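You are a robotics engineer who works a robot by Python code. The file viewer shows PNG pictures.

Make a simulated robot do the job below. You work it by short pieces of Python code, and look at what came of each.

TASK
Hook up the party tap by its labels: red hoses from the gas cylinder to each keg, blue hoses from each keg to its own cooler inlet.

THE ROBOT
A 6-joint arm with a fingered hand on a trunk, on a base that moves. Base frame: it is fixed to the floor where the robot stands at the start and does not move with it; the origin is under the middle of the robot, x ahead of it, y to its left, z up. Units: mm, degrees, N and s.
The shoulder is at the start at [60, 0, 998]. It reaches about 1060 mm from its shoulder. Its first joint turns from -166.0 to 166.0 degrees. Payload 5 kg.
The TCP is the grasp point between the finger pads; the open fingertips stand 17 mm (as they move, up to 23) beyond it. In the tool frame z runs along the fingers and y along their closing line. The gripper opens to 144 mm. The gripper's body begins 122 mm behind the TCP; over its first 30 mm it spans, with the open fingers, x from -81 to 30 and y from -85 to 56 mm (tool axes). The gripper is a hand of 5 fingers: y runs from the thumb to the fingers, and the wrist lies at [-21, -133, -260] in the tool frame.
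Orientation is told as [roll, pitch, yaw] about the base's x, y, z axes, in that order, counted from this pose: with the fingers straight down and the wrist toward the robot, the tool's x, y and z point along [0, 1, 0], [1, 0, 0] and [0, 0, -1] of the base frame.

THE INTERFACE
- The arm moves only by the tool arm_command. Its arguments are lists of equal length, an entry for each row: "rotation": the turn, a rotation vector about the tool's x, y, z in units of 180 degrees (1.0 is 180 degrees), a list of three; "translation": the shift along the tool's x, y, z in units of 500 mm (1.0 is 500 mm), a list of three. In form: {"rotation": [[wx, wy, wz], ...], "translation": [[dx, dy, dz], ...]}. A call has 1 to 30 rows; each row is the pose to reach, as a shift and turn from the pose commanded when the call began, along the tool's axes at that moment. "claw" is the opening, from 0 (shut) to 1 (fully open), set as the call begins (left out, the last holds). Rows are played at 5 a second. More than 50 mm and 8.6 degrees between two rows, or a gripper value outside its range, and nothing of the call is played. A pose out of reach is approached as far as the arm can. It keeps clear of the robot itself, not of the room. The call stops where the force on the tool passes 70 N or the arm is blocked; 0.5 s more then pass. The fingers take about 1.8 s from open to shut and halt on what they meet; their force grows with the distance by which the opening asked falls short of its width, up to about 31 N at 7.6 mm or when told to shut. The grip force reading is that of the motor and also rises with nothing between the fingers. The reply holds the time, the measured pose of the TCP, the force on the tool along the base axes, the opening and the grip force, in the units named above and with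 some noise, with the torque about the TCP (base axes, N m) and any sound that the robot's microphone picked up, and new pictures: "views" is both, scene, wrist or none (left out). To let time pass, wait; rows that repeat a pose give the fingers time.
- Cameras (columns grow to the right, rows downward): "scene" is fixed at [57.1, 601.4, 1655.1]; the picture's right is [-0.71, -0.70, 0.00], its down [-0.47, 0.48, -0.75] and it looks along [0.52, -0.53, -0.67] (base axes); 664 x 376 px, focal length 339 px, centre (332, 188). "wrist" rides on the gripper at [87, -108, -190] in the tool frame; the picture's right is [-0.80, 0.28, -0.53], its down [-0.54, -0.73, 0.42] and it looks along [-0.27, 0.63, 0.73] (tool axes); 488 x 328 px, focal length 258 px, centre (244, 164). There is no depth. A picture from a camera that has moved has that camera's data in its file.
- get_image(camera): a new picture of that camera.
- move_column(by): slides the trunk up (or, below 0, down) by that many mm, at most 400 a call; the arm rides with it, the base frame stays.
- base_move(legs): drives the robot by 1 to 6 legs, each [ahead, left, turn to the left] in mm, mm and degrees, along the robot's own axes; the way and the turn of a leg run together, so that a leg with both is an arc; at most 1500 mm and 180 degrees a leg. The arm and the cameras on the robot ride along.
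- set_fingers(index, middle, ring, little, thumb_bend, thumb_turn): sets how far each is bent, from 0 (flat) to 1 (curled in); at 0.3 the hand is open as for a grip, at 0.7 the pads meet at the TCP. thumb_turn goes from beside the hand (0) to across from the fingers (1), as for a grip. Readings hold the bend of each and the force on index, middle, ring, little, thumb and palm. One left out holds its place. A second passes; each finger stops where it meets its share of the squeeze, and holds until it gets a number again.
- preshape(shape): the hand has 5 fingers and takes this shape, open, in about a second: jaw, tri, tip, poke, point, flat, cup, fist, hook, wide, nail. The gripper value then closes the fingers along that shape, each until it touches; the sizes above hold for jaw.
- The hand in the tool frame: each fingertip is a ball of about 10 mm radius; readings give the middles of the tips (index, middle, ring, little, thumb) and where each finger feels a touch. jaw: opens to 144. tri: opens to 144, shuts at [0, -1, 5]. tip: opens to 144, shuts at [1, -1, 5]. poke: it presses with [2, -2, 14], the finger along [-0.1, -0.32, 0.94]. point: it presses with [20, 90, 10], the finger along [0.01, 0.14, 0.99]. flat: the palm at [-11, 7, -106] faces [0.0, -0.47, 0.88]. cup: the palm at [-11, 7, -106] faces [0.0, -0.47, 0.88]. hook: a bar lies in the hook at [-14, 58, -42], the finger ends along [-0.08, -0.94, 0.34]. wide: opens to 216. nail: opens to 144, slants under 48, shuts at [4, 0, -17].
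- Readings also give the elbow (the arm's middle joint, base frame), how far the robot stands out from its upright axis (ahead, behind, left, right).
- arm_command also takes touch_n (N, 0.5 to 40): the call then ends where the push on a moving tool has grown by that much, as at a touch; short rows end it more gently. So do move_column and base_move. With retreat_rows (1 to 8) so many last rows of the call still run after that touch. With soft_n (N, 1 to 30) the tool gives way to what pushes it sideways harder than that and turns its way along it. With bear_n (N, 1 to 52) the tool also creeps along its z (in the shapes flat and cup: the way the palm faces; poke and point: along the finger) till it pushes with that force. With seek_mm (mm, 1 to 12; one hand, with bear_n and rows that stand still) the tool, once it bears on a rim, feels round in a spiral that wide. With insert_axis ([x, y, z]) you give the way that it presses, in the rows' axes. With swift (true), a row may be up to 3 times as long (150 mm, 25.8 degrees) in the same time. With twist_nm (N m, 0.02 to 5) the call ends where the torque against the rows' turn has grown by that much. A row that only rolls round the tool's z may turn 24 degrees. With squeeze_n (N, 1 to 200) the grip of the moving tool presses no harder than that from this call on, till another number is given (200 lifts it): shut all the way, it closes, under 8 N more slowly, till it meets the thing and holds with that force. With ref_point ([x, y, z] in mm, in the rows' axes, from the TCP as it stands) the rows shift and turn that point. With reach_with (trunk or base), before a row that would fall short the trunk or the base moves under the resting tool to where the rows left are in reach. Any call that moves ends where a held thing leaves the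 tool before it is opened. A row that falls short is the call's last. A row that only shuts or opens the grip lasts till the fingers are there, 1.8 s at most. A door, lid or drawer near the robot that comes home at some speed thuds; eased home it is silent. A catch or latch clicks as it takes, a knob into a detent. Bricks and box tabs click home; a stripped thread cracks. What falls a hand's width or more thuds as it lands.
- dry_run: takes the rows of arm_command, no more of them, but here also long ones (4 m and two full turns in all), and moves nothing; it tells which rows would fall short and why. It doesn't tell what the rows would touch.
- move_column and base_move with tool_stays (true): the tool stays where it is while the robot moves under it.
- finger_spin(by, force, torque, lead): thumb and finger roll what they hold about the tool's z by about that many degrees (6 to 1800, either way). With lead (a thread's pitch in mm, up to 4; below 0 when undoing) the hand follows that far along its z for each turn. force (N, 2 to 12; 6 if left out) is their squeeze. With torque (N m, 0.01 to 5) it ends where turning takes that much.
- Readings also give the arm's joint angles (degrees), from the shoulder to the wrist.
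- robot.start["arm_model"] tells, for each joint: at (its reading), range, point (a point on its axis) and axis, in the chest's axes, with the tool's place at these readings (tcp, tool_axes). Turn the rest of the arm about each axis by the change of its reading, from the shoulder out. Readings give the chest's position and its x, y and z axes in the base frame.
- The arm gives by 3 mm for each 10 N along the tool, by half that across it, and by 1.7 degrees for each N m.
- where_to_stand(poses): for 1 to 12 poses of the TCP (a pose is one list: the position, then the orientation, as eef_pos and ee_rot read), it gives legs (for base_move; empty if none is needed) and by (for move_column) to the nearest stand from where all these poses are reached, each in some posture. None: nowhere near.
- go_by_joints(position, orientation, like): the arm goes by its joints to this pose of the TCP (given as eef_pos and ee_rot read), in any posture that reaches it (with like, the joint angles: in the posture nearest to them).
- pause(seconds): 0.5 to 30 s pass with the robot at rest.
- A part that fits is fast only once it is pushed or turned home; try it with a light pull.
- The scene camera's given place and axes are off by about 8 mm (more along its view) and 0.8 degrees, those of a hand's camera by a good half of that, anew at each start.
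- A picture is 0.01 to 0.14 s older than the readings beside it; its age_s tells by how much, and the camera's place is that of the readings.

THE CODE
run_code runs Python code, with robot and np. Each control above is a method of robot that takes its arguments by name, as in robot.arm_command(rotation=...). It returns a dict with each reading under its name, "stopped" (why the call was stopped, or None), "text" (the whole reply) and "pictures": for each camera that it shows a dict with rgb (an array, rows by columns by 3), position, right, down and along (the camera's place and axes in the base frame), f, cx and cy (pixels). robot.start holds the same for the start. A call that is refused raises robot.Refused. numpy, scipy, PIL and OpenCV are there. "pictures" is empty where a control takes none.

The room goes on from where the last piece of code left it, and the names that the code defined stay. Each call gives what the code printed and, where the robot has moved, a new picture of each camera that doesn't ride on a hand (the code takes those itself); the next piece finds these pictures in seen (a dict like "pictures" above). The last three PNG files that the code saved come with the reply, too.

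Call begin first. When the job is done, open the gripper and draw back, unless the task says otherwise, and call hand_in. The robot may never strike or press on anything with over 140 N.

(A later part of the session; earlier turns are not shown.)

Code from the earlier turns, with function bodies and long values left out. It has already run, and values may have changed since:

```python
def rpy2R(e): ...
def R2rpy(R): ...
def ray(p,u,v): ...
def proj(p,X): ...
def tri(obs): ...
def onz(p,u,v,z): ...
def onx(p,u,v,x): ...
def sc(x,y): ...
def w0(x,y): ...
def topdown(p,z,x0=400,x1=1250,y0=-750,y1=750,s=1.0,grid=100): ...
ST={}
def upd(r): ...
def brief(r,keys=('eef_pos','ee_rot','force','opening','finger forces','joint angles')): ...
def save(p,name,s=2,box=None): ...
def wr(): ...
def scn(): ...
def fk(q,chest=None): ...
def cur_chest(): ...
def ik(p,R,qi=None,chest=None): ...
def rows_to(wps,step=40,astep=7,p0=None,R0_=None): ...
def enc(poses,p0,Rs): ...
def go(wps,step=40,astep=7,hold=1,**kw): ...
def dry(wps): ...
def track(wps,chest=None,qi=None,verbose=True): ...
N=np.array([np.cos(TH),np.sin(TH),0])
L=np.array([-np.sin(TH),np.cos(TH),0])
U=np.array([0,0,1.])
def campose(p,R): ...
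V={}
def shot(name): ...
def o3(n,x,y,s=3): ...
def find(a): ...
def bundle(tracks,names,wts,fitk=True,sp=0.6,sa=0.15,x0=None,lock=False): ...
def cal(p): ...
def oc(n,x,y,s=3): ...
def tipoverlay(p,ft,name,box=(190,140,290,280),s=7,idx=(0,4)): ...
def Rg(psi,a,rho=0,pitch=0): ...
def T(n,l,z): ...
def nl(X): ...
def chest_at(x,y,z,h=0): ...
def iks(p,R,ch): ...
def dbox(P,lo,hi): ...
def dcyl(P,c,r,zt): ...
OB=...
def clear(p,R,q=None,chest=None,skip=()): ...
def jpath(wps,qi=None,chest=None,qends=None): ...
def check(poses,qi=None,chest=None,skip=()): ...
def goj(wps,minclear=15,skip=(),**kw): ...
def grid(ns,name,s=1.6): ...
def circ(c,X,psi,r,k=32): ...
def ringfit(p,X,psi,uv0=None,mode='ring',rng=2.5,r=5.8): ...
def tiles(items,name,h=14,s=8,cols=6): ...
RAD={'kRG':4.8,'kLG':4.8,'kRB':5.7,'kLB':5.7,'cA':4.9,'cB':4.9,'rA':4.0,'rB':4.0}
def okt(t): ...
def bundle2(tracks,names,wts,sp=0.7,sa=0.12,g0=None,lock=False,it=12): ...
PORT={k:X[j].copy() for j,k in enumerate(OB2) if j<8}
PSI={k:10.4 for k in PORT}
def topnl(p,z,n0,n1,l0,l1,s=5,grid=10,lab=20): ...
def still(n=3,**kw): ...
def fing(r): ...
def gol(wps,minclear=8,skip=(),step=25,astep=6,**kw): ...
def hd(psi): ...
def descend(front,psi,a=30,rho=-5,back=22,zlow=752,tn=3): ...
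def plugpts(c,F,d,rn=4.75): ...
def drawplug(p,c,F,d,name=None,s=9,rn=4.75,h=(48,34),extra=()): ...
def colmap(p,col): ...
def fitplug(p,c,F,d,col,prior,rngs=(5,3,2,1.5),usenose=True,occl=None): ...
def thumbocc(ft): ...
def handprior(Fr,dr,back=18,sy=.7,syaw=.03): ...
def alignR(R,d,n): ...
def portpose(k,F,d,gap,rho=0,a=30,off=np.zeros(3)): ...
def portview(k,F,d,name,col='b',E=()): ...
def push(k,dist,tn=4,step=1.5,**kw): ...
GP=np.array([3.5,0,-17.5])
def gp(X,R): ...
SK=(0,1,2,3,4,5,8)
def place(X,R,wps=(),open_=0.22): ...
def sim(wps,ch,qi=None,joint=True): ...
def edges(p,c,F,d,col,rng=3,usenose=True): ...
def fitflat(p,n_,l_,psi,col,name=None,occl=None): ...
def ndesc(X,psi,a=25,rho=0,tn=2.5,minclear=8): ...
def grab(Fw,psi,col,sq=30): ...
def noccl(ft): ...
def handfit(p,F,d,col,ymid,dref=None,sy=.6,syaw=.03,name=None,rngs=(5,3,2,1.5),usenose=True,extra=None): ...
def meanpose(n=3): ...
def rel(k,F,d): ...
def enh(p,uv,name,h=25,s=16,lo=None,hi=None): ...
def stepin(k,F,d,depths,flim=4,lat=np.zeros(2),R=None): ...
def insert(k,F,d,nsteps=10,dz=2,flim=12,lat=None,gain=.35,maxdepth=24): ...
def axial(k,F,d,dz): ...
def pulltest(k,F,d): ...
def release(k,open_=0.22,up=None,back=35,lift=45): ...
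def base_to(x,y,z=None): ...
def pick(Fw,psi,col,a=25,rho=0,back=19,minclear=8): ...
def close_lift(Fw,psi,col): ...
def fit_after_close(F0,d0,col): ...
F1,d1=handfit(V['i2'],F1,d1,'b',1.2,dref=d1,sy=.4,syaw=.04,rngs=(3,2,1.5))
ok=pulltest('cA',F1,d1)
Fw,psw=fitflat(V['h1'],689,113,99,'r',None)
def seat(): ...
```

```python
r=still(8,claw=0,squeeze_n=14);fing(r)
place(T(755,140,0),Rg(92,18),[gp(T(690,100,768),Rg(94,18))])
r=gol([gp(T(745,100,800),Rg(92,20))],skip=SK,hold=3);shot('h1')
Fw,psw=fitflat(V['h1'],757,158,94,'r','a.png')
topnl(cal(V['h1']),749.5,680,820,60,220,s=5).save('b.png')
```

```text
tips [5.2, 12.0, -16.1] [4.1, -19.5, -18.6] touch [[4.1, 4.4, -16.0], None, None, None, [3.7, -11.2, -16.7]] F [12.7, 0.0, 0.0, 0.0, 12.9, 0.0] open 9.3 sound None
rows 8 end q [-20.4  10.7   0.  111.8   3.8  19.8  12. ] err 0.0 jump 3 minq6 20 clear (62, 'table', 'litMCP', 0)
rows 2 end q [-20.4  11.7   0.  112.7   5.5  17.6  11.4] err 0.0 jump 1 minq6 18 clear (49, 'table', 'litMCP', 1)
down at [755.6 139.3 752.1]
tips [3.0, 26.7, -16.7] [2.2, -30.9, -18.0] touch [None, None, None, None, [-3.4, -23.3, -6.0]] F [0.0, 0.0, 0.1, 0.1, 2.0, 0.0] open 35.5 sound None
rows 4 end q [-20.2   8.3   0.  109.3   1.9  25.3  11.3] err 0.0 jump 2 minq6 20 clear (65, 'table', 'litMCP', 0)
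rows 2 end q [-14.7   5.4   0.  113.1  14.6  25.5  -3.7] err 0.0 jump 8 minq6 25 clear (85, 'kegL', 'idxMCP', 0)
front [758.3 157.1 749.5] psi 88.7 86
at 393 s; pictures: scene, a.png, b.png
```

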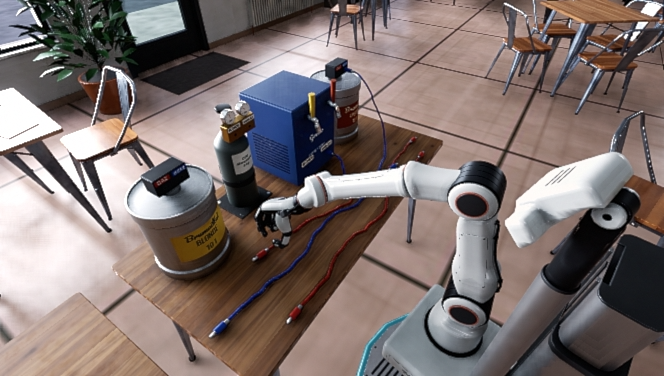

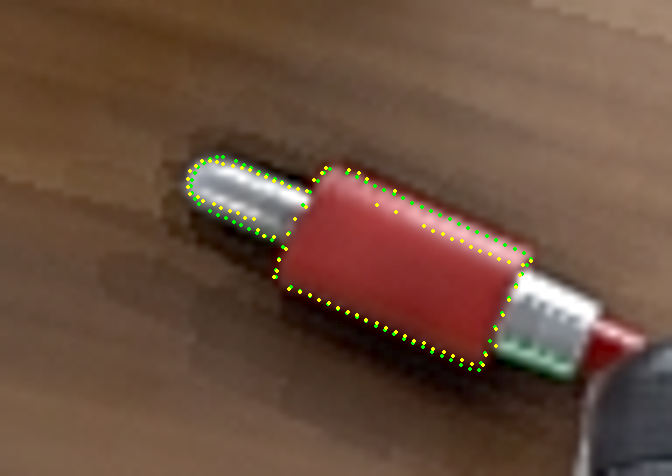

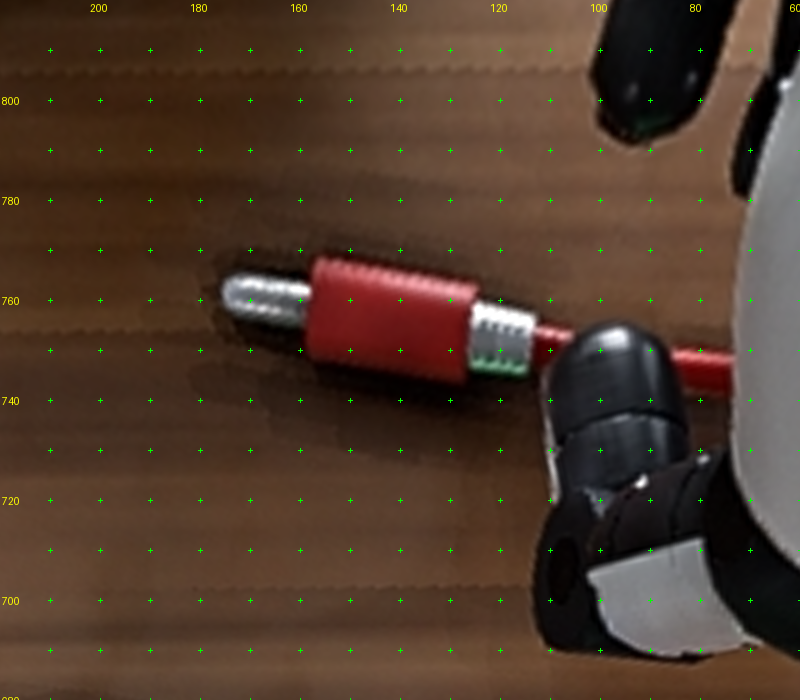

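```python
OB['kegL']=lambda P:dcyl(P,(951,247),116,1022)
for bx,by,bz in [(88,2,1100),(85,150,1000),(85,150,1100),(75,220,1000),(75,220,900)]:
    ch=chest_at(bx,by,bz);print(bx,by,bz)
    try:
        q=sim([gp(T(720,200,1000),Rg(70,18)),gp(T(760,290,1075),Rg(30,18)),gp(T(850,270,1060),Rg(13,18)),gp(T(898,272,1056),Rg(13,18))],ch,joint=False)
        q=sim([gp(T(755,139,780),Rg(88,18)),gp(T(755,139,752),Rg(88,18)),gp(T(720,200,1000),Rg(70,18))],ch,joint=False)
    except Exception as e: print(e)
```

```text
88 2 1100
rows 13 end q [-43.3  70.5   0.   11.8 -82.5 120.8  78.4] err 14.1 jump 22 minq6 40 clear (38, 'cplL', 'idxMCP', 12)
rows 13 end q [-36.6  11.1   0.  116.  135.7 -31.8 -67. ] err 0.0 jump 18 minq6 -32 clear (53, 'table', 'litMCP', 1)
85 150 1000
rows 13 end q [-33.9  43.9   0.   44.4 -76.1 110.   80.7] err 0.0 jump 12 minq6 39 clear (38, 'cplL', 'idxMCP', 12)
rows 13 end q [-18.6  -6.2   0.  120.5 -31.   32.6  52.7] err 0.0 jump 41 minq6 5 clear (53, 'table', 'litMCP', 1)
85 150 1100
rows 13 end q [-33.9  43.8   0.   58.5 -70.2  95.6  96.5] err 0.0 jump 10 minq6 26 clear (38, 'cplL', 'idxMCP', 12)
rows 13 end q [-18.6   1.5   0.  127.8 141.1 -17.7 -92.3] err 0.0 jump 56 minq6 -25 clear (53, 'table', 'litMCP', 1)
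75 220 1000
rows 13 end q [-28.4  36.7   0.   56.1 -71.4 100.3  84. ] err 0.0 jump 17 minq6 34 clear (38, 'cplL', 'idxMCP', 12)
rows 13 end q [ -8.1  -7.2   0.  121.5 -16.3  29.6  33.2] err 0.0 jump 20 minq6 12 clear (53, 'table', 'litMCP', 1)
75 220 900
rows 13 end q [-28.4  42.9   0.   31.8 -81.5 120.   62.2] err 0.0 jump 13 minq6 50 clear (38, 'cplL', 'idxMCP', 12)
rows 13 end q [ -8.1 -10.6   0.  110.5 -18.   46.3  25.3] err 0.0 jump 11 minq6 21 clear (53, 'table', 'litMCP', 1)
at 393 s; pictures: none, as the robot has not moved
```

```python
def base_stay(x,y,z=None):
    c=ST['r']['chest position']
    if abs(x-c[0])+abs(y-c[1])>10:
        r=upd(robot.base_move(legs=[[x-c[0],y-c[1],0]],tool_stays=True));print(r['stopped'],r['chest position'],nl(ST['p']))
    for i in range(2):
        c=ST['r']['chest position']
        if z is not None and abs(z-c[2])>15:
            r=upd(robot.move_column(by=z-c[2],tool_stays=True));print(r['stopped'],r['chest position'],nl(ST['p']))
    print(ST['r']['joint angles'])
r=gol([gp(T(735,120,850),Rg(90,15))],skip=SK)
base_stay(78,200,900)
r=gol([gp(T(745,105,800),Rg(90,18))],skip=SK,hold=3);shot('h1')
Fw2,psw2=fitflat(V['h1'],758,157,90,'r',None)
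def pick(Fw,psi,col,a=20,rho=-1,back=19,minclear=8):
    r=ndesc(Fw-back*hd(psi),psi-2,a=a,rho=rho,minclear=minclear)
    r=seat();ff=r['finger forces']
    assert max(ff[0],ff[4])>.6,'nails not on the table'
    F0,d0=grab(Fw,psi,col);r=ST['r']
    assert min(r['finger forces'][0],r['finger forces'][4])>8
    Fg,dg=fit_after_close(F0,d0,col)
    r=gol([(ST['p']+U*25,ST['R'])],skip=SK,step=6,minclear=0);fing(r)
    return Fg,dg
Fg,dg=pick((Fw+Fw2)/2,(psw+psw2)/2,'r',a=18)
```

```text
rows 3 end q [-20.5   1.8   0.  108.7 -10.8  34.8  18. ] err 0.0 jump 10 minq6 28 clear (97, 'kegL', 'idxMCP', 2)
None [76.6, 199.4, 832.8] [735.3 121.5 832.4]
None [76.6, 199.6, 899.2] [735.9 120.3 830.9]
[5.3, 3.4, 0.0, 116.9, 27.0, 31.2, -34.8]
rows 3 end q [  8.4  10.1   0.  117.2  44.1  29.2 -52. ] err 0.0 jump 6 minq6 29 clear (98, 'kegL', 'idxMCP', 0)
front [756.4 155.6 749.5] psi 85.7 89
rows 4 end q [  2.7  11.    0.  119.2  43.3  20.4 -39.4] err 0.0 jump 3 minq6 20 clear (77, 'kegL', 'idxMCP', 3)
rows 4 end q [  2.7  14.3   0.  120.4  56.4  17.4 -51.5] err 0.0 jump 4 minq6 17 clear (47, 'table', 'litMCP', 3)
tips [3.0, 26.7, -16.7] [3.4, -27.3, -17.7] touch None F [0.2, 0.0, 0.0, 0.0, 0.0, 0.1] open 33.1 sound None
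at [754.6 138.7 751.5] want [753.1 137.8 746. ] stopped in row 13: the force on the tool changed by as much as was asked; the commanded pose now lies on the row's line, as far along as the tool got
tips [2.2, 25.8, -15.6] [3.4, -27.3, -17.7] touch [[-3.7, 18.4, -7.3], None, None, None, [-2.8, -17.5, -5.6]] F [2.3, 0.0, 0.1, 0.0, 0.6, 0.0] open 33.0 sound None
[-0.53, 0.09, 2.16] [753.6 139.  752.4]
tips [5.1, 13.2, -16.3] [2.6, -18.6, -18.5] touch [[4.4, 6.9, -16.4], None, None, None, [2.7, -9.3, -15.8]] F [12.8, 0.0, 0.0, 0.1, 13.0, 0.1] open 9.7 sound None
expected [19.4 -0.6 -9.6] [95.  -3.7 31.1]
F [19.3 -3.6 -9.6] d [94.5 -9.  31.6] tilt 18.5 yaw -5.2 at grip [  1.4  -1.9 -15.6] tip [36.3 -5.2 -3.9] 50
rows 3 end q [  2.5  11.1   0.  119.2  43.3  20.2 -39.1] err 0.0 jump 4 minq6 19 clear (61, 'table', 'litMCP', 0)
tips [5.1, 13.2, -16.3] [2.6, -18.6, -18.5] touch [[4.7, 5.6, -17.5], None, None, None, [3.8, -9.6, -16.7]] F [12.0, 0.1, 0.0, 0.0, 12.0, 0.0] open 9.6 sound None
at 412 s; pictures: scene, a.png
```

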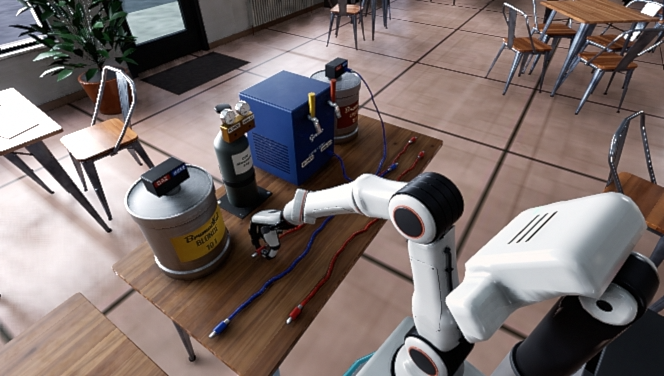

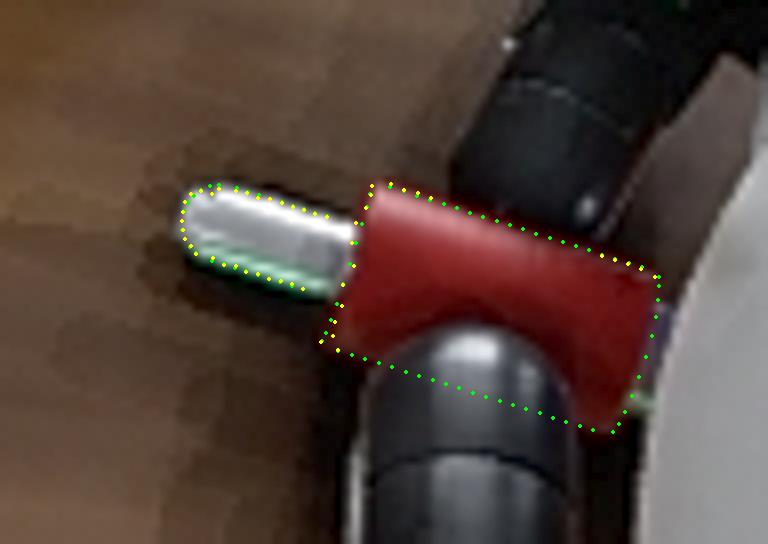

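```python
wps=[gp(T(735,170,860),Rg(88,18)),gp(T(730,300,1000),Rg(85,18)),gp(T(740,420,1110),Rg(80,18))]
r=gol(wps,skip=SK,step=20,astep=4,hold=3,touch_n=8) if False else gol(wps,skip=SK,step=18,astep=4,hold=3);brief(r);fing(r);shot('i0')
topnl(scn(),749.5,450,950,-880,480,s=1.1,grid=100,lab=100).save('b.png')
F1,d1=handfit(V['i0'],Fg,dg,'r',(Fg-19*dg)[1],name='a.png')
```

```text
rows 27 end q [-35.9   2.3   0.   81.6 -36.7  69.4  36.8] err 0.0 jump 5 minq6 21 clear (54, 'kegL', 'idxMCP', 11)
stopped: None | eef_pos=[654.5, 545.0, 1093.5] ee_rot=[17.9, -0.3, -9.8] force=[-0.4, -0.3, -0.3] opening=9.4 finger forces=[12.2, 0.0, 0.0, 0.0, 12.1, 0.1] joint angles=[-36.2, 2.1, 0.0, 82.0, -36.9, 69.2, 37.0]
tips [3.5, 12.7, -15.8] [6.3, -18.7, -17.7] touch [[4.7, 6.3, -15.6], None, None, None, [4.7, -10.4, -17.2]] F [12.2, 0.0, 0.0, 0.0, 12.1, 0.1] open 9.4 sound None
F [ 21.4  -1.9 -10.6] d [97.7 -0.3 21.4] tilt 12.3 yaw -0.2 at grip [  2.8  -1.8 -14.7] tip [39.  -1.9 -6.8] 49
at 420 s; pictures: scene, b.png, a.png
```

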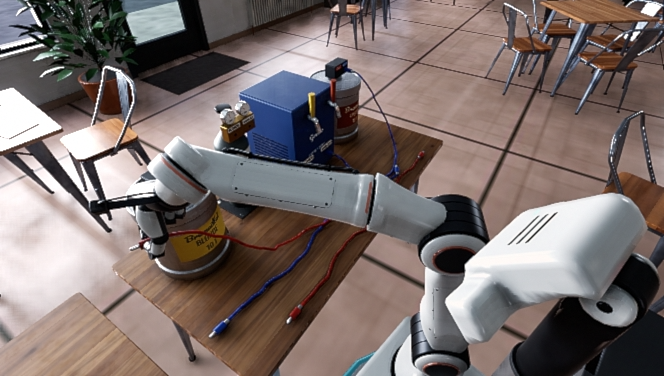

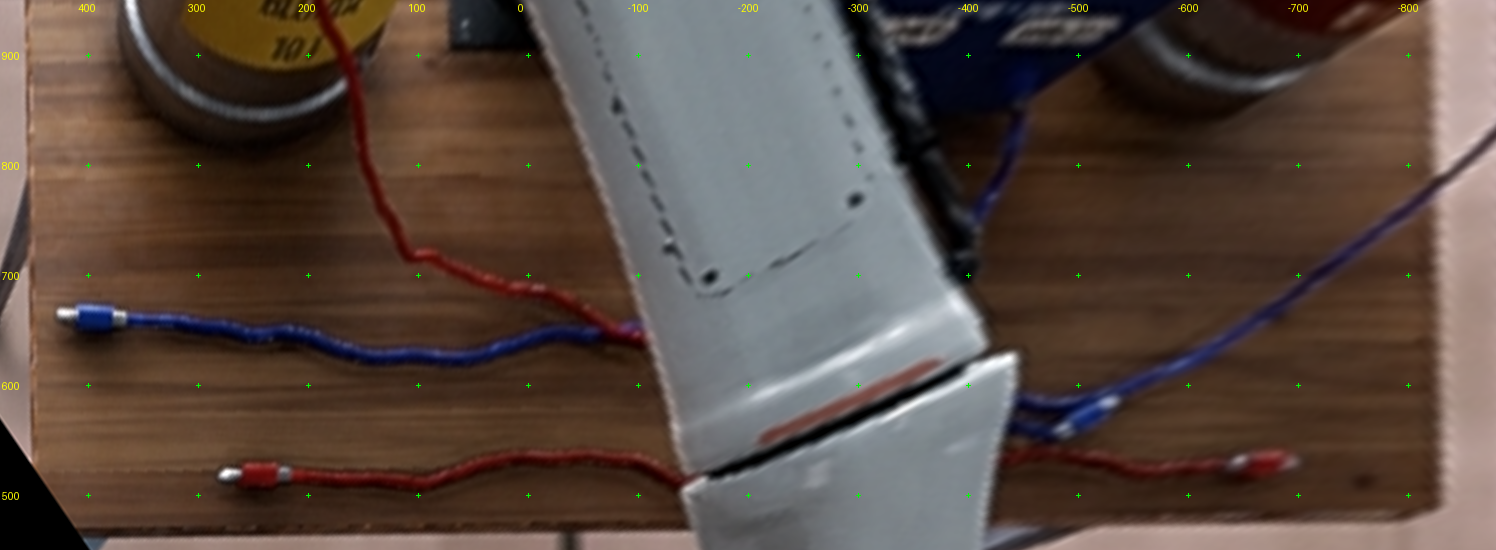

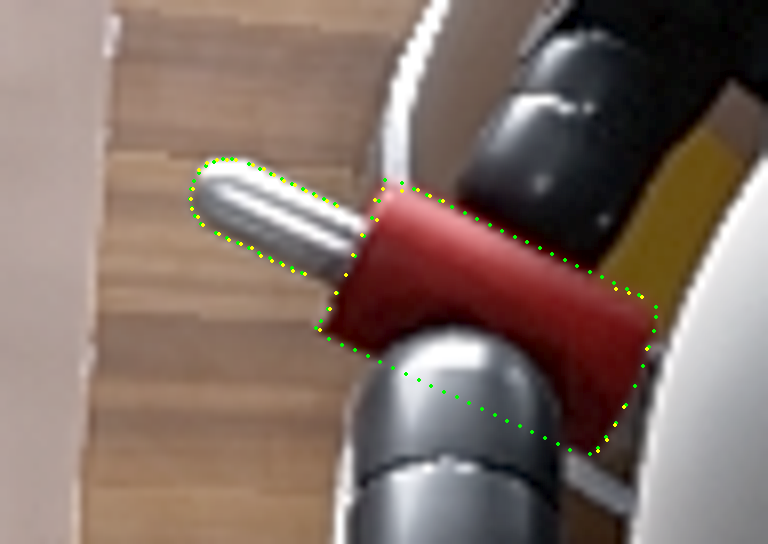

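```python
base_stay(77,200,1020)
wps=[gp(T(750,340,1090),Rg(45,16)),gp(T(780,270,1075),Rg(15,16)),gp(T(830,268,1062),Rg(13.4,16))]
r=gol(wps,skip=SK,step=15,astep=4,hold=3);brief(r);fing(r)
def refit(F,d,col,name=None,syaw=.04,usenose=True):
    r=ST['r'];ft=np.array(r['fingertips']);p=shot('i2')
    ym=.5*(ft[0,1]+ft[4,1])+.5
    if r.get('touch') and r['touch'][0] and r['touch'][4]: ym=.5*ym+.25*(r['touch'][0][1]+r['touch'][4][1])
    yw=-(ft[0,0]-ft[4,0])/31*.9
    print('priors y %.1f yaw %.1f'%(ym,np.degrees(yw)))
    return handfit(p,F,d,col,ym,dref=np.array([1,yw,0]),sy=.5,syaw=syaw,name=name,usenose=usenose)
F1,d1=refit(F1,d1,'r','a.png')
for k in ('kLG','kLB'):
    uv,A,s_=ringfit(V['i2'],PORT[k],PSI[k],None,'ring',rng=3,r=RAD[k]);print(k,uv,proj(cal(V['i2']),PORT[k]),s_)
save(V['i2'],'b.png',2.5)
```

```text
None [76.6, 199.7, 1017.8] [ 739.5  422.8 1093.8]
[-36.1, 1.0, 0.0, 99.7, -35.8, 50.4, 50.1]
rows 21 end q [-31.6  26.5   0.   72.8 -70.2  97.9  90.2] err 0.0 jump 5 minq6 53 clear (92, 'cplL', 'idxMCP', 20)
stopped: None | eef_pos=[772.1, 406.9, 1041.1] ee_rot=[16.2, 0.2, -76.9] force=[-0.1, -0.2, -0.5] opening=10.2 finger forces=[12.8, 0.1, 0.1, 0.0, 12.8, 0.1] joint angles=[-31.6, 26.5, 0.0, 73.2, -70.1, 97.8, 90.8]
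tips [5.1, 13.6, -15.2] [3.7, -19.2, -18.2] touch [[5.2, 6.1, -17.8], None, None, None, [3.4, -9.5, -17.6]] F [12.8, 0.1, 0.1, 0.0, 12.8, 0.1] open 10.2 sound None
priors y -2.0 yaw -2.3
F [ 21.1  -3.2 -12.1] d [99.1 -7.1 11.5] tilt 6.6 yaw -4.1 at grip [  2.3  -1.8 -14.3] tip [ 38.9  -4.5 -10. ] 42
kLG [145.5 163.6] [147.  164.7] 0.381798014575514
kLB [175.7 123.7] [175.  124.9] 0.17113519231552288
at 428 s; pictures: scene, a.png, b.png
```

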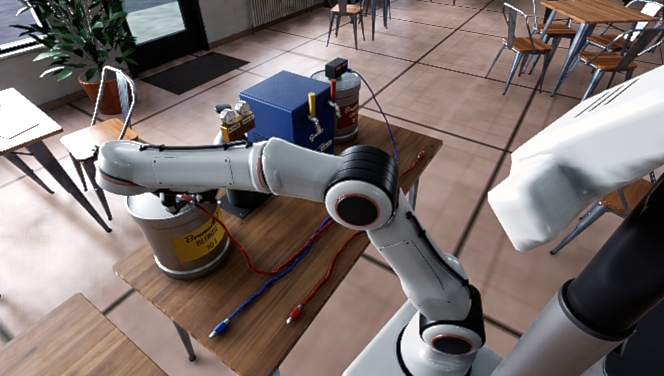

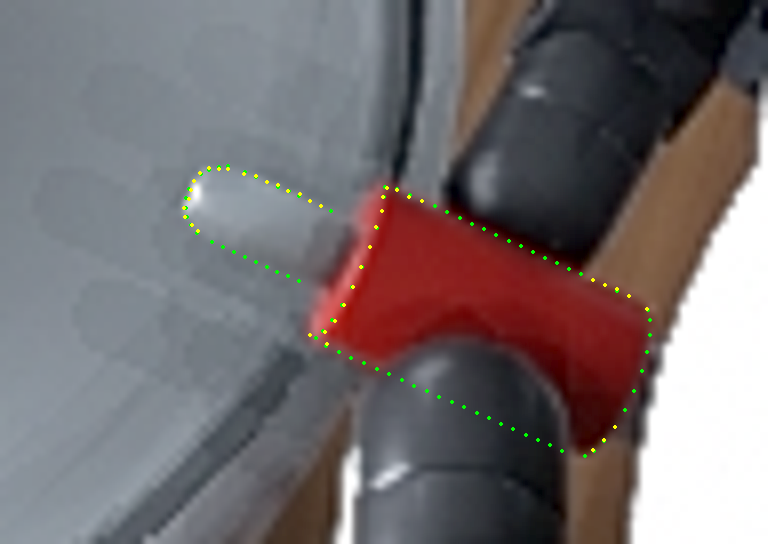

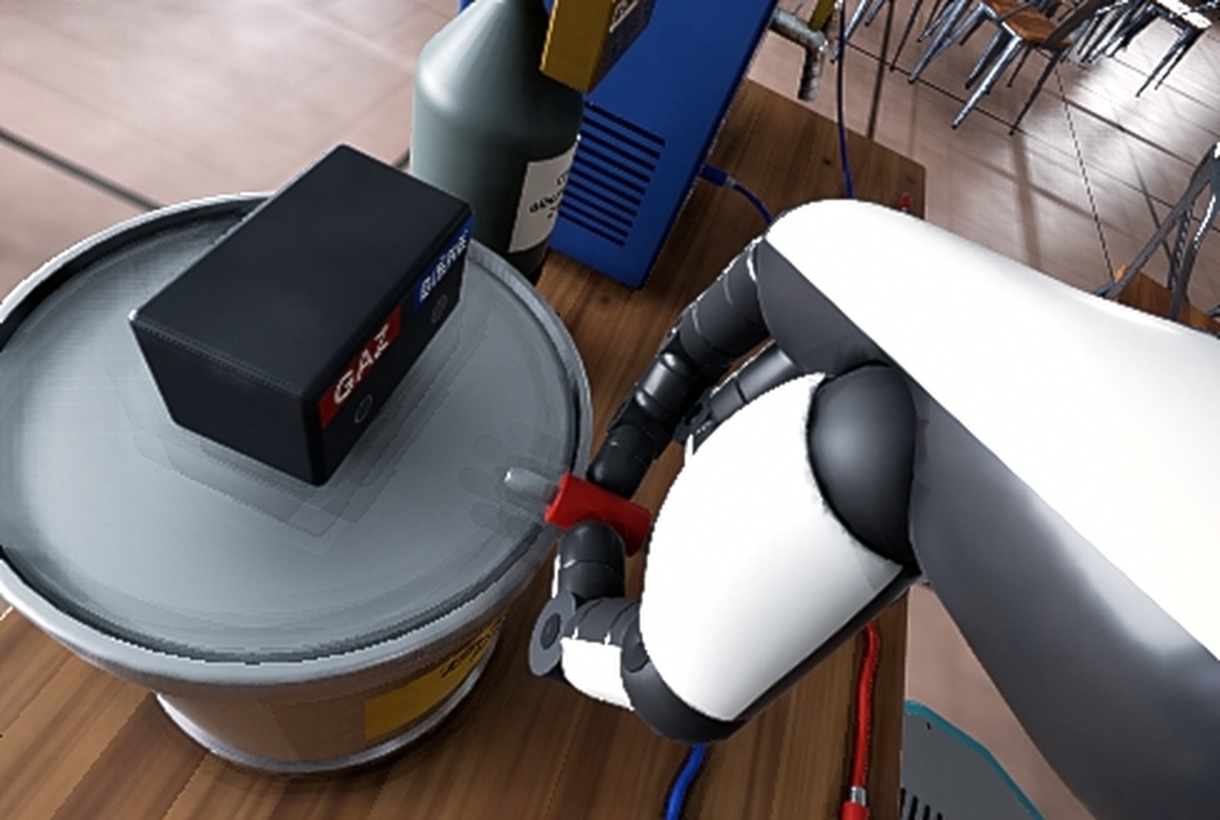

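```python
c=cal(V['i2'])
for (a,b,z) in (((305,388),(472,205),1092),((130,320),(342,145),1092),((318,486),(460,303),1038)):
    A_=onz(c,a[0]/2.5,a[1]/2.5,z);B_=onz(c,b[0]/2.5,b[1]/2.5,z);print(nl(A_),nl(B_),np.degrees(np.arctan2(*(A_-B_)[[1,0]]))-90)
def lineup(k,F,d,col,gaps=(14,8,5),rho=0,minclear=4,usenose=True):
    for g_ in gaps:
        r=gol([portpose(k,F,d,g_,rho,15)],skip=SK,step=8,astep=3,hold=3,touch_n=4,minclear=minclear)
        assert not r['stopped'],r['stopped']
        F,d=refit(F,d,col,usenose=usenose);print('   rel',rel(k,F,d))
    portview(k,F,d,'a.png',col);return F,d
F1,d1=lineup('kLG',F1,d1,'r')
```

```text
[ 922.2  293.1 1092. ] [ 922.   195.4 1092. ] 9.926941236654855
[ 970.6  297.6 1092. ] [ 973.4  197.4 1092. ] 11.590349079401634
[ 921.  295. 1038.] [ 921.5  193.7 1038. ] 10.307976089629989
rows 4 end q [-29.5  44.7   0.   42.8 -79.9 122.7  66.1] err 0.0 jump 10 minq6 102 clear (53, 'cplL', 'idxMCP', 3)
priors y -2.3 yaw -2.3
F [ 21.   -2.8 -11.1] d [97.8 -2.6 20.8] tilt 12.0 yaw -1.5 at grip [  2.4  -2.3 -15. ] tip [38.6 -3.3 -7.3] 44
   rel [-12.8  -0.4  -3. ]
rows 3 end q [-29.8  38.4   0.   54.  -73.5 108.9  78. ] err 0.0 jump 5 minq6 109 clear (52, 'cplL', 'idxMCP', 0)
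priors y -2.3 yaw -4.0
F [ 20.6  -2.5 -10.2] d [97.  -1.8 24.1] tilt 13.9 yaw -1.0 at grip [  2.2  -2.2 -14.7] tip [38.1 -2.8 -5.8] 35
   rel [-7.3 -0.9  0.1]
rows 1 end q [-29.9  37.    0.   56.5 -72.4 105.3  81.3] err 0.0 jump 4 minq6 105 clear (52, 'cplL', 'idxMCP', 0)
priors y -2.4 yaw -1.7
F [ 20.7  -2.6 -10.7] d [97.8 -1.3 20.8] tilt 12.0 yaw -0.7 at grip [  2.1  -2.3 -14.6] tip [38.3 -2.8 -7. ] 37
   rel [-6.8  0.3  0.6]
ring seen [193.6 182.8] pred [194.4 186.1] score 0.04
tip rel port (n,left,up) [-6.8  0.3  0.6] axis err deg (left,up) [-0.3  1.6]
at 432 s; pictures: scene, a.png
```

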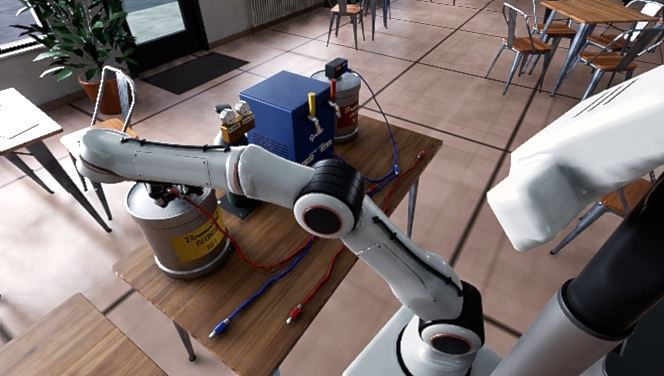

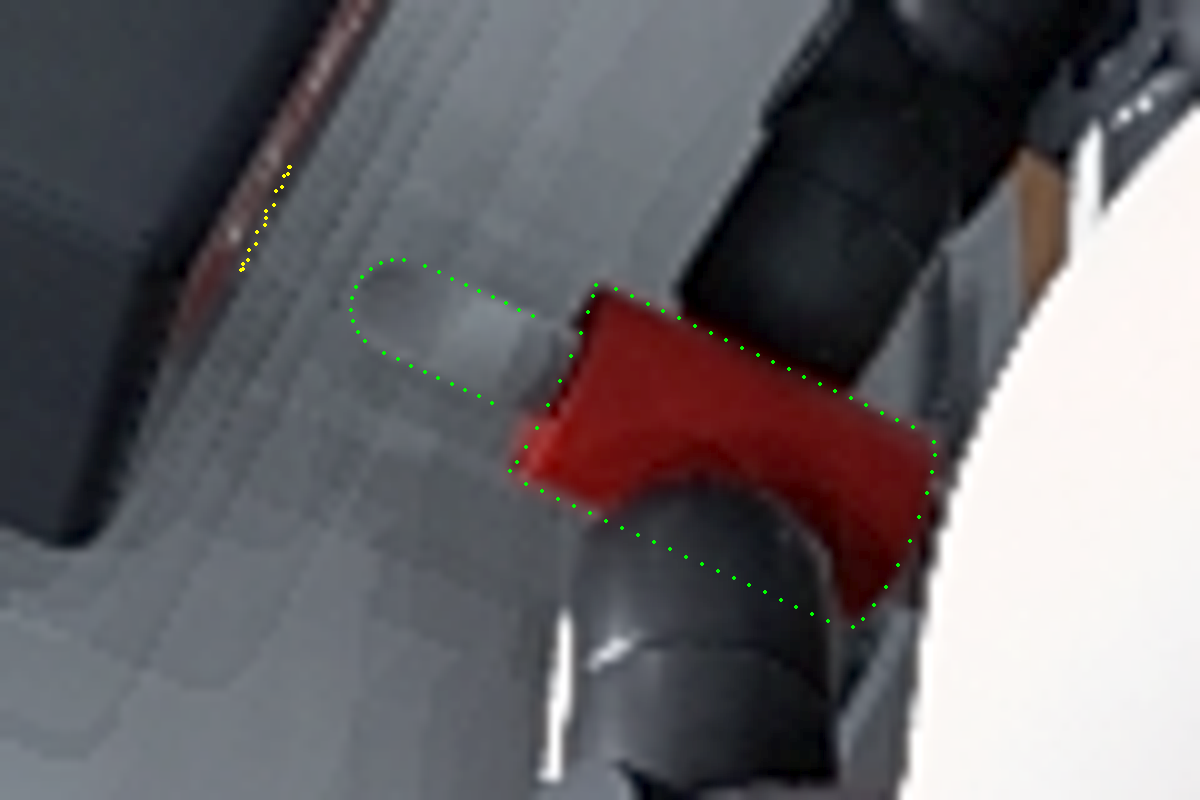

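```python
PSI['kLG']=PSI['kLB']=10.4
PORT['kLB']=T(920.2,218.5,1056.0);PORT['kLG']=T(919.7,272.4,1056.1)
F1,d1=handfit(V['i2'],F1,d1,'r',-2.3,dref=np.array([1,-.035,0]),sy=.5,syaw=.01,extra=lambda F,d:[(d[2]-.18)/.02])
r=gol([portpose('kLG',F1,d1,5,0,15)],skip=SK,step=5,astep=2,hold=3,touch_n=4);e=rel('kLG',F1,d1);print(e)
r=insert('kLG',F1,d1,1,dz=3,flim=2,lat=-.5*e[1:])
r=insert('kLG',F1,d1,7,dz=1.6,flim=5,gain=.5)
p,uv=portview('kLG',F1,d1,'a.png','r')
```

```text
F [ 20.9  -2.8 -11. ] d [98.3 -3.1 18.1] tilt 10.4 yaw -1.8 at grip [  2.2  -2.2 -14.5] tip [38.6 -3.4 -7.8] 37
rows 3 end q [-29.8  44.    0.   44.5 -77.8 117.9  72.5] err 0.0 jump 4 minq6 109 clear (49, 'cplL', 'idxMCP', 2)
[-6.1  0.9  0.2]
tip [-2.5 -1.2 -1.1] F [ 0.  -0.  -0.2] open 10.3 ff 12.3 12.3 [5.1, 13.6, -15.2] [3.0, -17.7, -18.4]  
tip [ 0.4  0.3 -0.5] F [-0.1 -0.   0. ] open 10.3 ff 12.3 12.3 [5.1, 13.6, -15.2] [3.0, -17.7, -18.4]  
tip [1.5 0.4 0.9] F [-0.2  0.  -0.6] open 10.3 ff 12.4 12.2 [5.1, 13.6, -15.2] [3.0, -17.7, -18.4]  
tip [ 3.1 -0.4 -0.4] F [-1.4 -0.7 -0.9] open 10.2 ff 12.5 11.6 [5.1, 13.6, -15.2] [3.0, -17.7, -18.4]  
tip [ 3.7 -2.4 -0.3] F [-1.2 -1.3 -0.9] open 10.2 ff 12.3 11.5 [5.1, 13.6, -15.2] [4.3, -19.0, -18.1]  
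tip [ 5.5 -1.4 -1.1] F [-1.7  0.5 -0.9] open 9.8 ff 13.4 13.6 [5.1, 13.6, -15.2] [4.3, -19.0, -18.1]  
tip [ 7.4 -1.6  0.3] F [-4.9 -0.8 -0.8] open 9.7 ff 26.3 24.4 [6.4, 13.3, -16.0] [2.8, -18.1, -17.4]  
tip [ 8.8 -2.  -1.3] F [-3.9 -1.5 -1.1] open 9.7 ff 26.2 24.7 [6.4, 13.3, -16.0] [2.8, -18.1, -17.4]  
ring seen [214.1 192.2] pred [210.9 194.8] score 0.03
tip rel port (n,left,up) [ 8.8 -2.  -1.3] axis err deg (left,up) [-0.1  0.2]
at 443 s; pictures: scene, a.png
```

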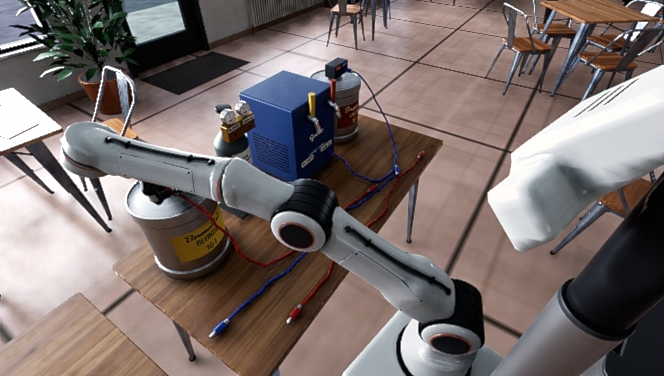

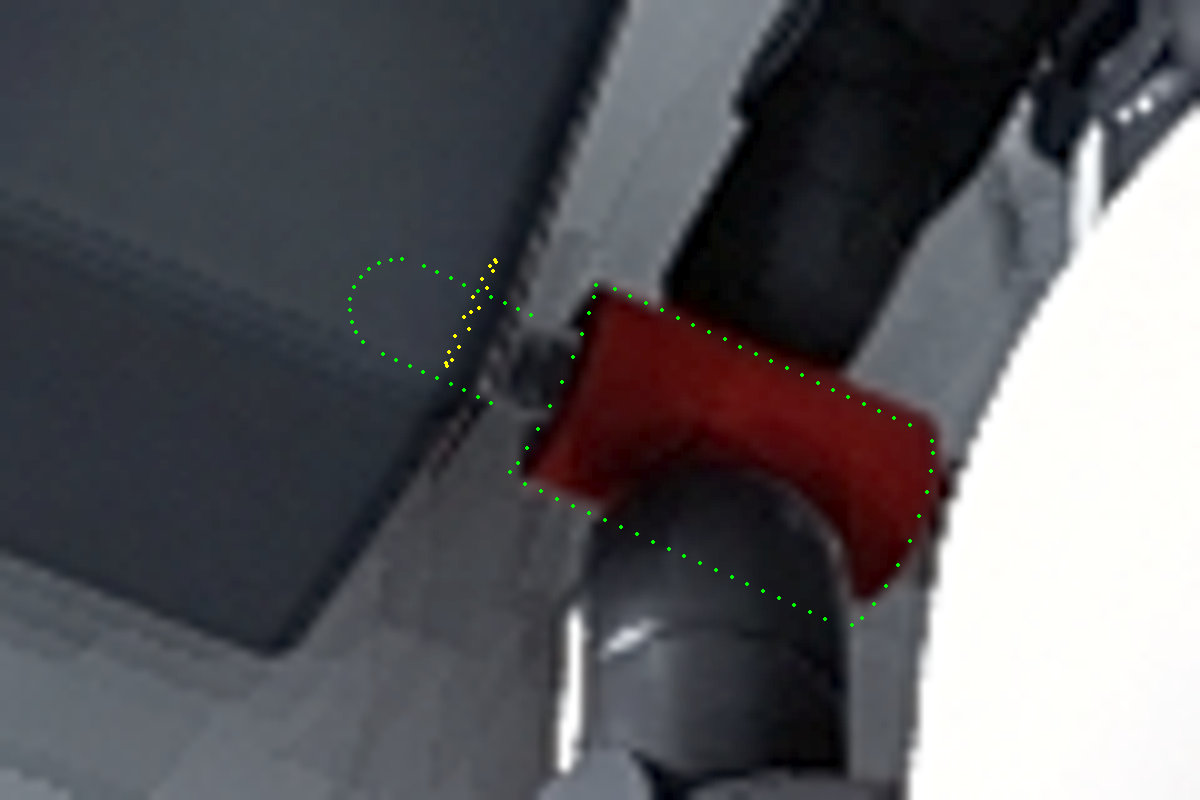

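```python
def home(k,F,d,lat=None,flim=21):
    r=insert(k,F,d,14,dz=1.6,flim=flim,gain=.4,lat=lat)
    assert 'snap' in r['text'],'no snap'
    assert pulltest(k,F,d)
home('kLG',F1,d1,lat=[-.5,-.3])
r=release('kLG')
r=gol([(ST['p']-N*80+U*20,ST['R'])],skip=SK)
r=goj([gp(T(740,180,1100),Rg(80,15,10))]);shot('v1');save(V['v1'],'a.png',3)
topnl(scn(),749.5,450,950,-880,480,s=1.1,grid=100,lab=100).save('b.png')
```

```text
tip [10.  -2.  -2.2] F [-4.7 -0.2 -0.8] open 9.5 ff 25.5 25.7 [6.4, 13.3, -16.0] [4.4, -17.4, -18.2]  
tip [11.8 -1.6 -1.3] F [-6.2 -0.6 -0.1] open 9.5 ff 25.7 25.5 [6.4, 13.3, -16.0] [4.4, -17.4, -18.2]  
tip [11.8 -0.5 -1. ] F [-9.8 -0.6 -0.2] open 9.5 ff 25.7 25.7 [6.4, 13.3, -16.0] [3.6, -18.5, -18.1]  
tip [14.  -1.8 -0.7] F [-12.8  -1.4   0.3] open 9.6 ff 26.2 25.5 [6.4, 13.3, -16.0] [3.6, -18.5, -18.1]  
tip [15.2 -1.8 -0.1] F [-15.7  -0.5  -0.1] open 9.5 ff 25.8 26.3 [6.4, 13.3, -16.0] [3.2, -17.6, -19.5]  
tip [16.3 -1.  -0.6] F [-11.3  -0.   -0.4] open 9.8 ff 25.6 26.5 [6.4, 13.3, -16.0] [3.2, -17.1, -17.9]  
tip [16.8 -1.3 -0.5] F [-14.3   0.6  -1.2] open 9.8 ff 25.2 26.8 [6.4, 13.3, -16.0] [2.4, -17.1, -18.1]  
tip [20.1 -1.1 -0.8] F [-17.2  -1.2   0.2] open 9.7 ff 26.2 26.2 [6.4, 13.3, -16.0] [2.4, -17.1, -18.1]  ['heard: snap']
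  dz 1 tip [21.7 -1.1 -0.6] F [-19.5  -1.4  -0.7]  
  dz -2 tip [18.9 -0.8 -0.6] F [-10.8  -0.6   0.7]  
  dz -2 tip [18.7 -0.1 -1.3] F [0.3 3.  1.6]  
  dz -1.2 tip [18.3 -0.2 -1.4] F [5.3 3.5 1.1]  
  dz -1.2 tip [18.  -0.4 -1.8] F [7.9 3.5 1.6]  
  dz 2.264317243228309 tip [18.5 -0.4 -1.9] F [2.6 3.1 1.9]  
  dz 0.7448544209312457 tip [19.2 -1.3 -1.6] F [1.8 3.3 1.8]  
  dz 0.5264586718526642 tip [19.7 -1.3 -1.5] F [-3.3  1.6  0.1]  
holds a pull: True
tips [3.4, 26.7, -16.1] [3.1, -27.2, -18.3] touch None F [0.1, 0.0, 0.1, 0.1, 0.0, 0.0] open 32.6 sound None
rows 7 end q [-30.   42.8   0.   40.5 -82.3 124.5  65.5] err 0.0 jump 5 minq6 124 clear (41, 'cplL', 'thenar', 0)
stopped: None | eef_pos=[808.6, 412.5, 1084.9] ee_rot=[10.6, -0.3, -81.4] force=[0.4, -0.6, 0.7] opening=32.6 finger forces=[0.1, 0.0, 0.0, 0.1, 0.0, 0.1] joint angles=[-30.1, 43.0, 0.0, 40.4, -82.3, 124.4, 65.6]
rows 4 end q [-32.5  25.2   0.   65.2 -77.9 118.2  75.6] err 0.0 jump 8 minq6 118 clear (106, 'cplL', 'idxMCP', 0)
rows 13 end q [ -7.5 -10.6   0.  115.9 -10.1  29.6  15.6] err 0.0 jump 8 minq6 30 clear (77, 'kegL', 'idx', 2)
at 471 s; pictures: scene, a.png, b.png
```

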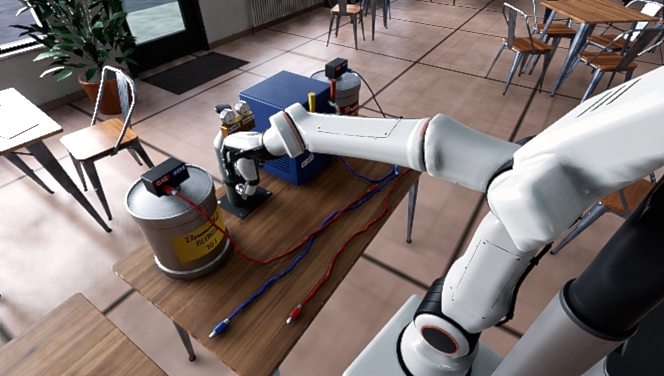

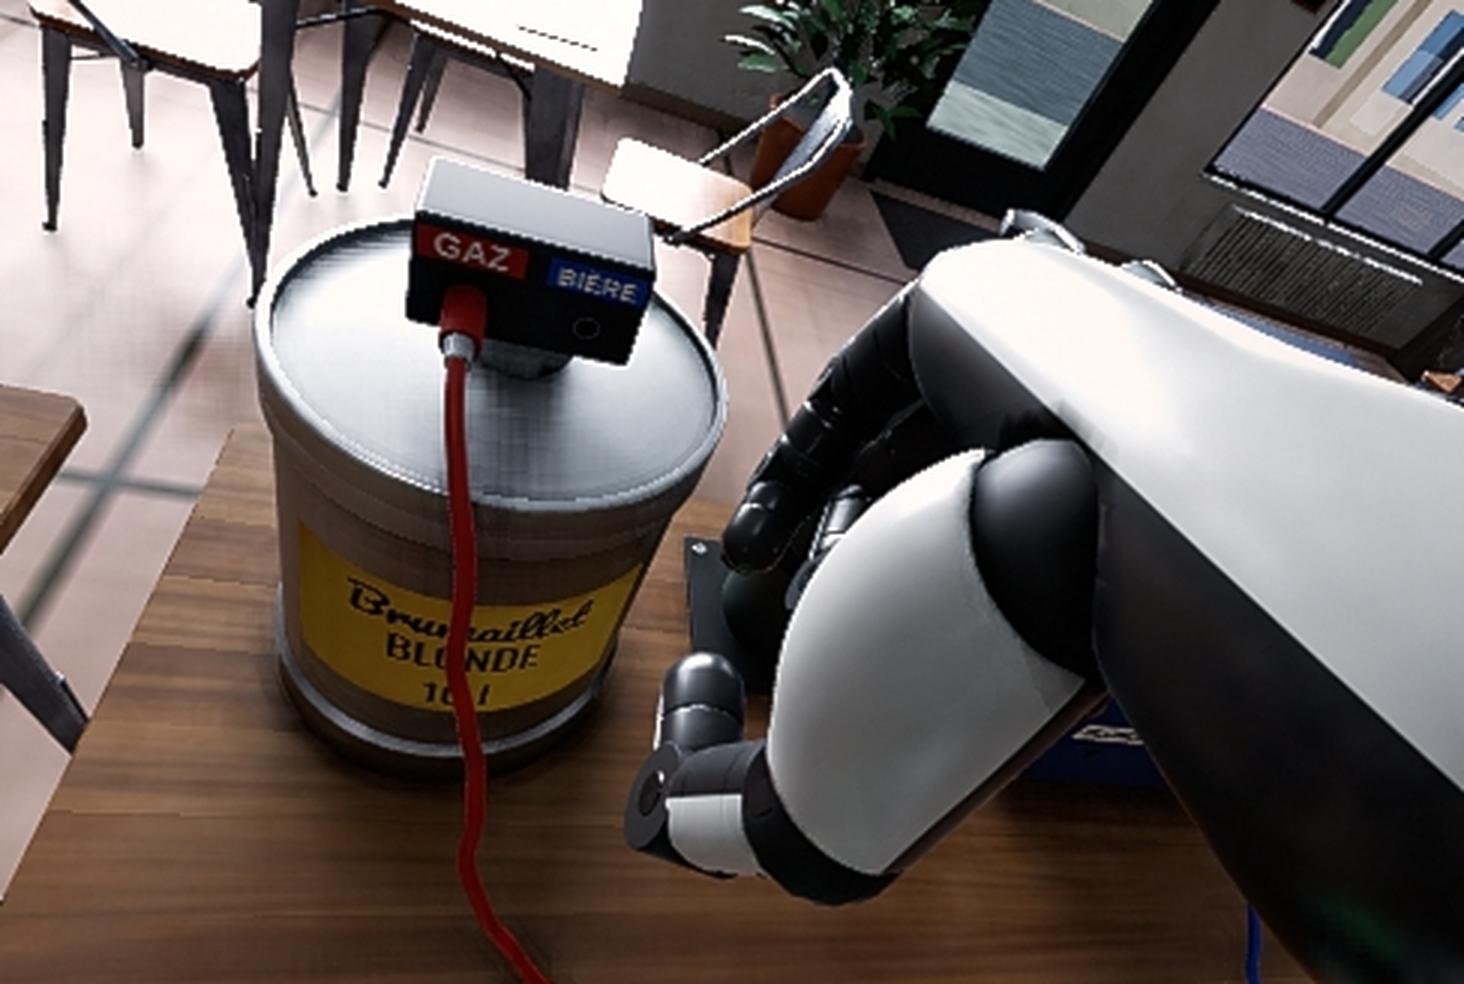

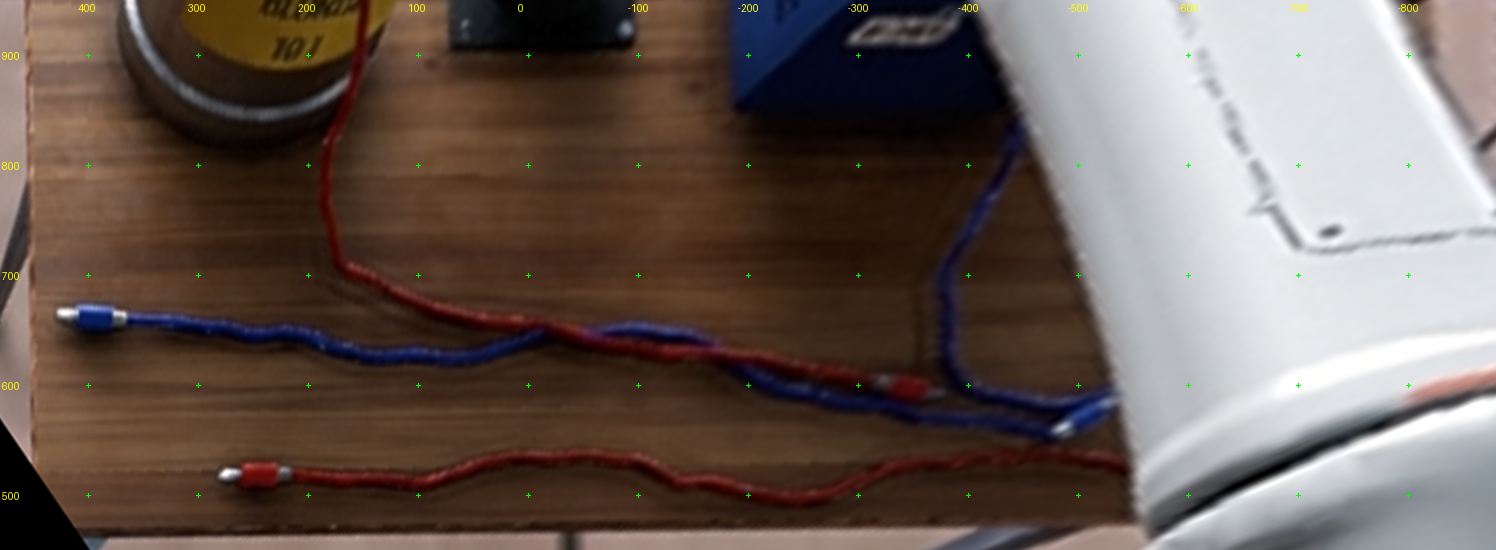

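```python
r=gol([gp(T(700,100,1050),Rg(90,10))],skip=SK)
base_stay(95,20,920)
r=goj([gp(T(640,-150,930),Rg(100,0)),gp(T(600,-385,820),Rg(100,0))]);shot('h1')
save(V['h1'],'a.png',2.5);topnl(cal(V['h1']),749.5,540,700,-420,-220,s=6).save('b.png')
```

```text
rows 5 end q [  6.4  -6.    0.  113.9   8.8  43.2 -26.5] err 0.0 jump 11 minq6 32 clear (165, 'kegL', 'idxMCP', 2)
None [95.9, 20.7, 1018.6] [ 700.1  101.  1033.3]
None [94.6, 18.7, 922.0] [ 700.2  100.4 1034.2]
[-19.2, -7.3, 0.0, 101.6, -19.8, 55.5, 9.6]
rows 17 end q [ 42.3  17.    0.  105.4  32.   49.4 -95.2] err 0.0 jump 7 minq6 44 clear (48, 'table', 'idx', 16)
at 483 s; pictures: scene, a.png, b.png
```

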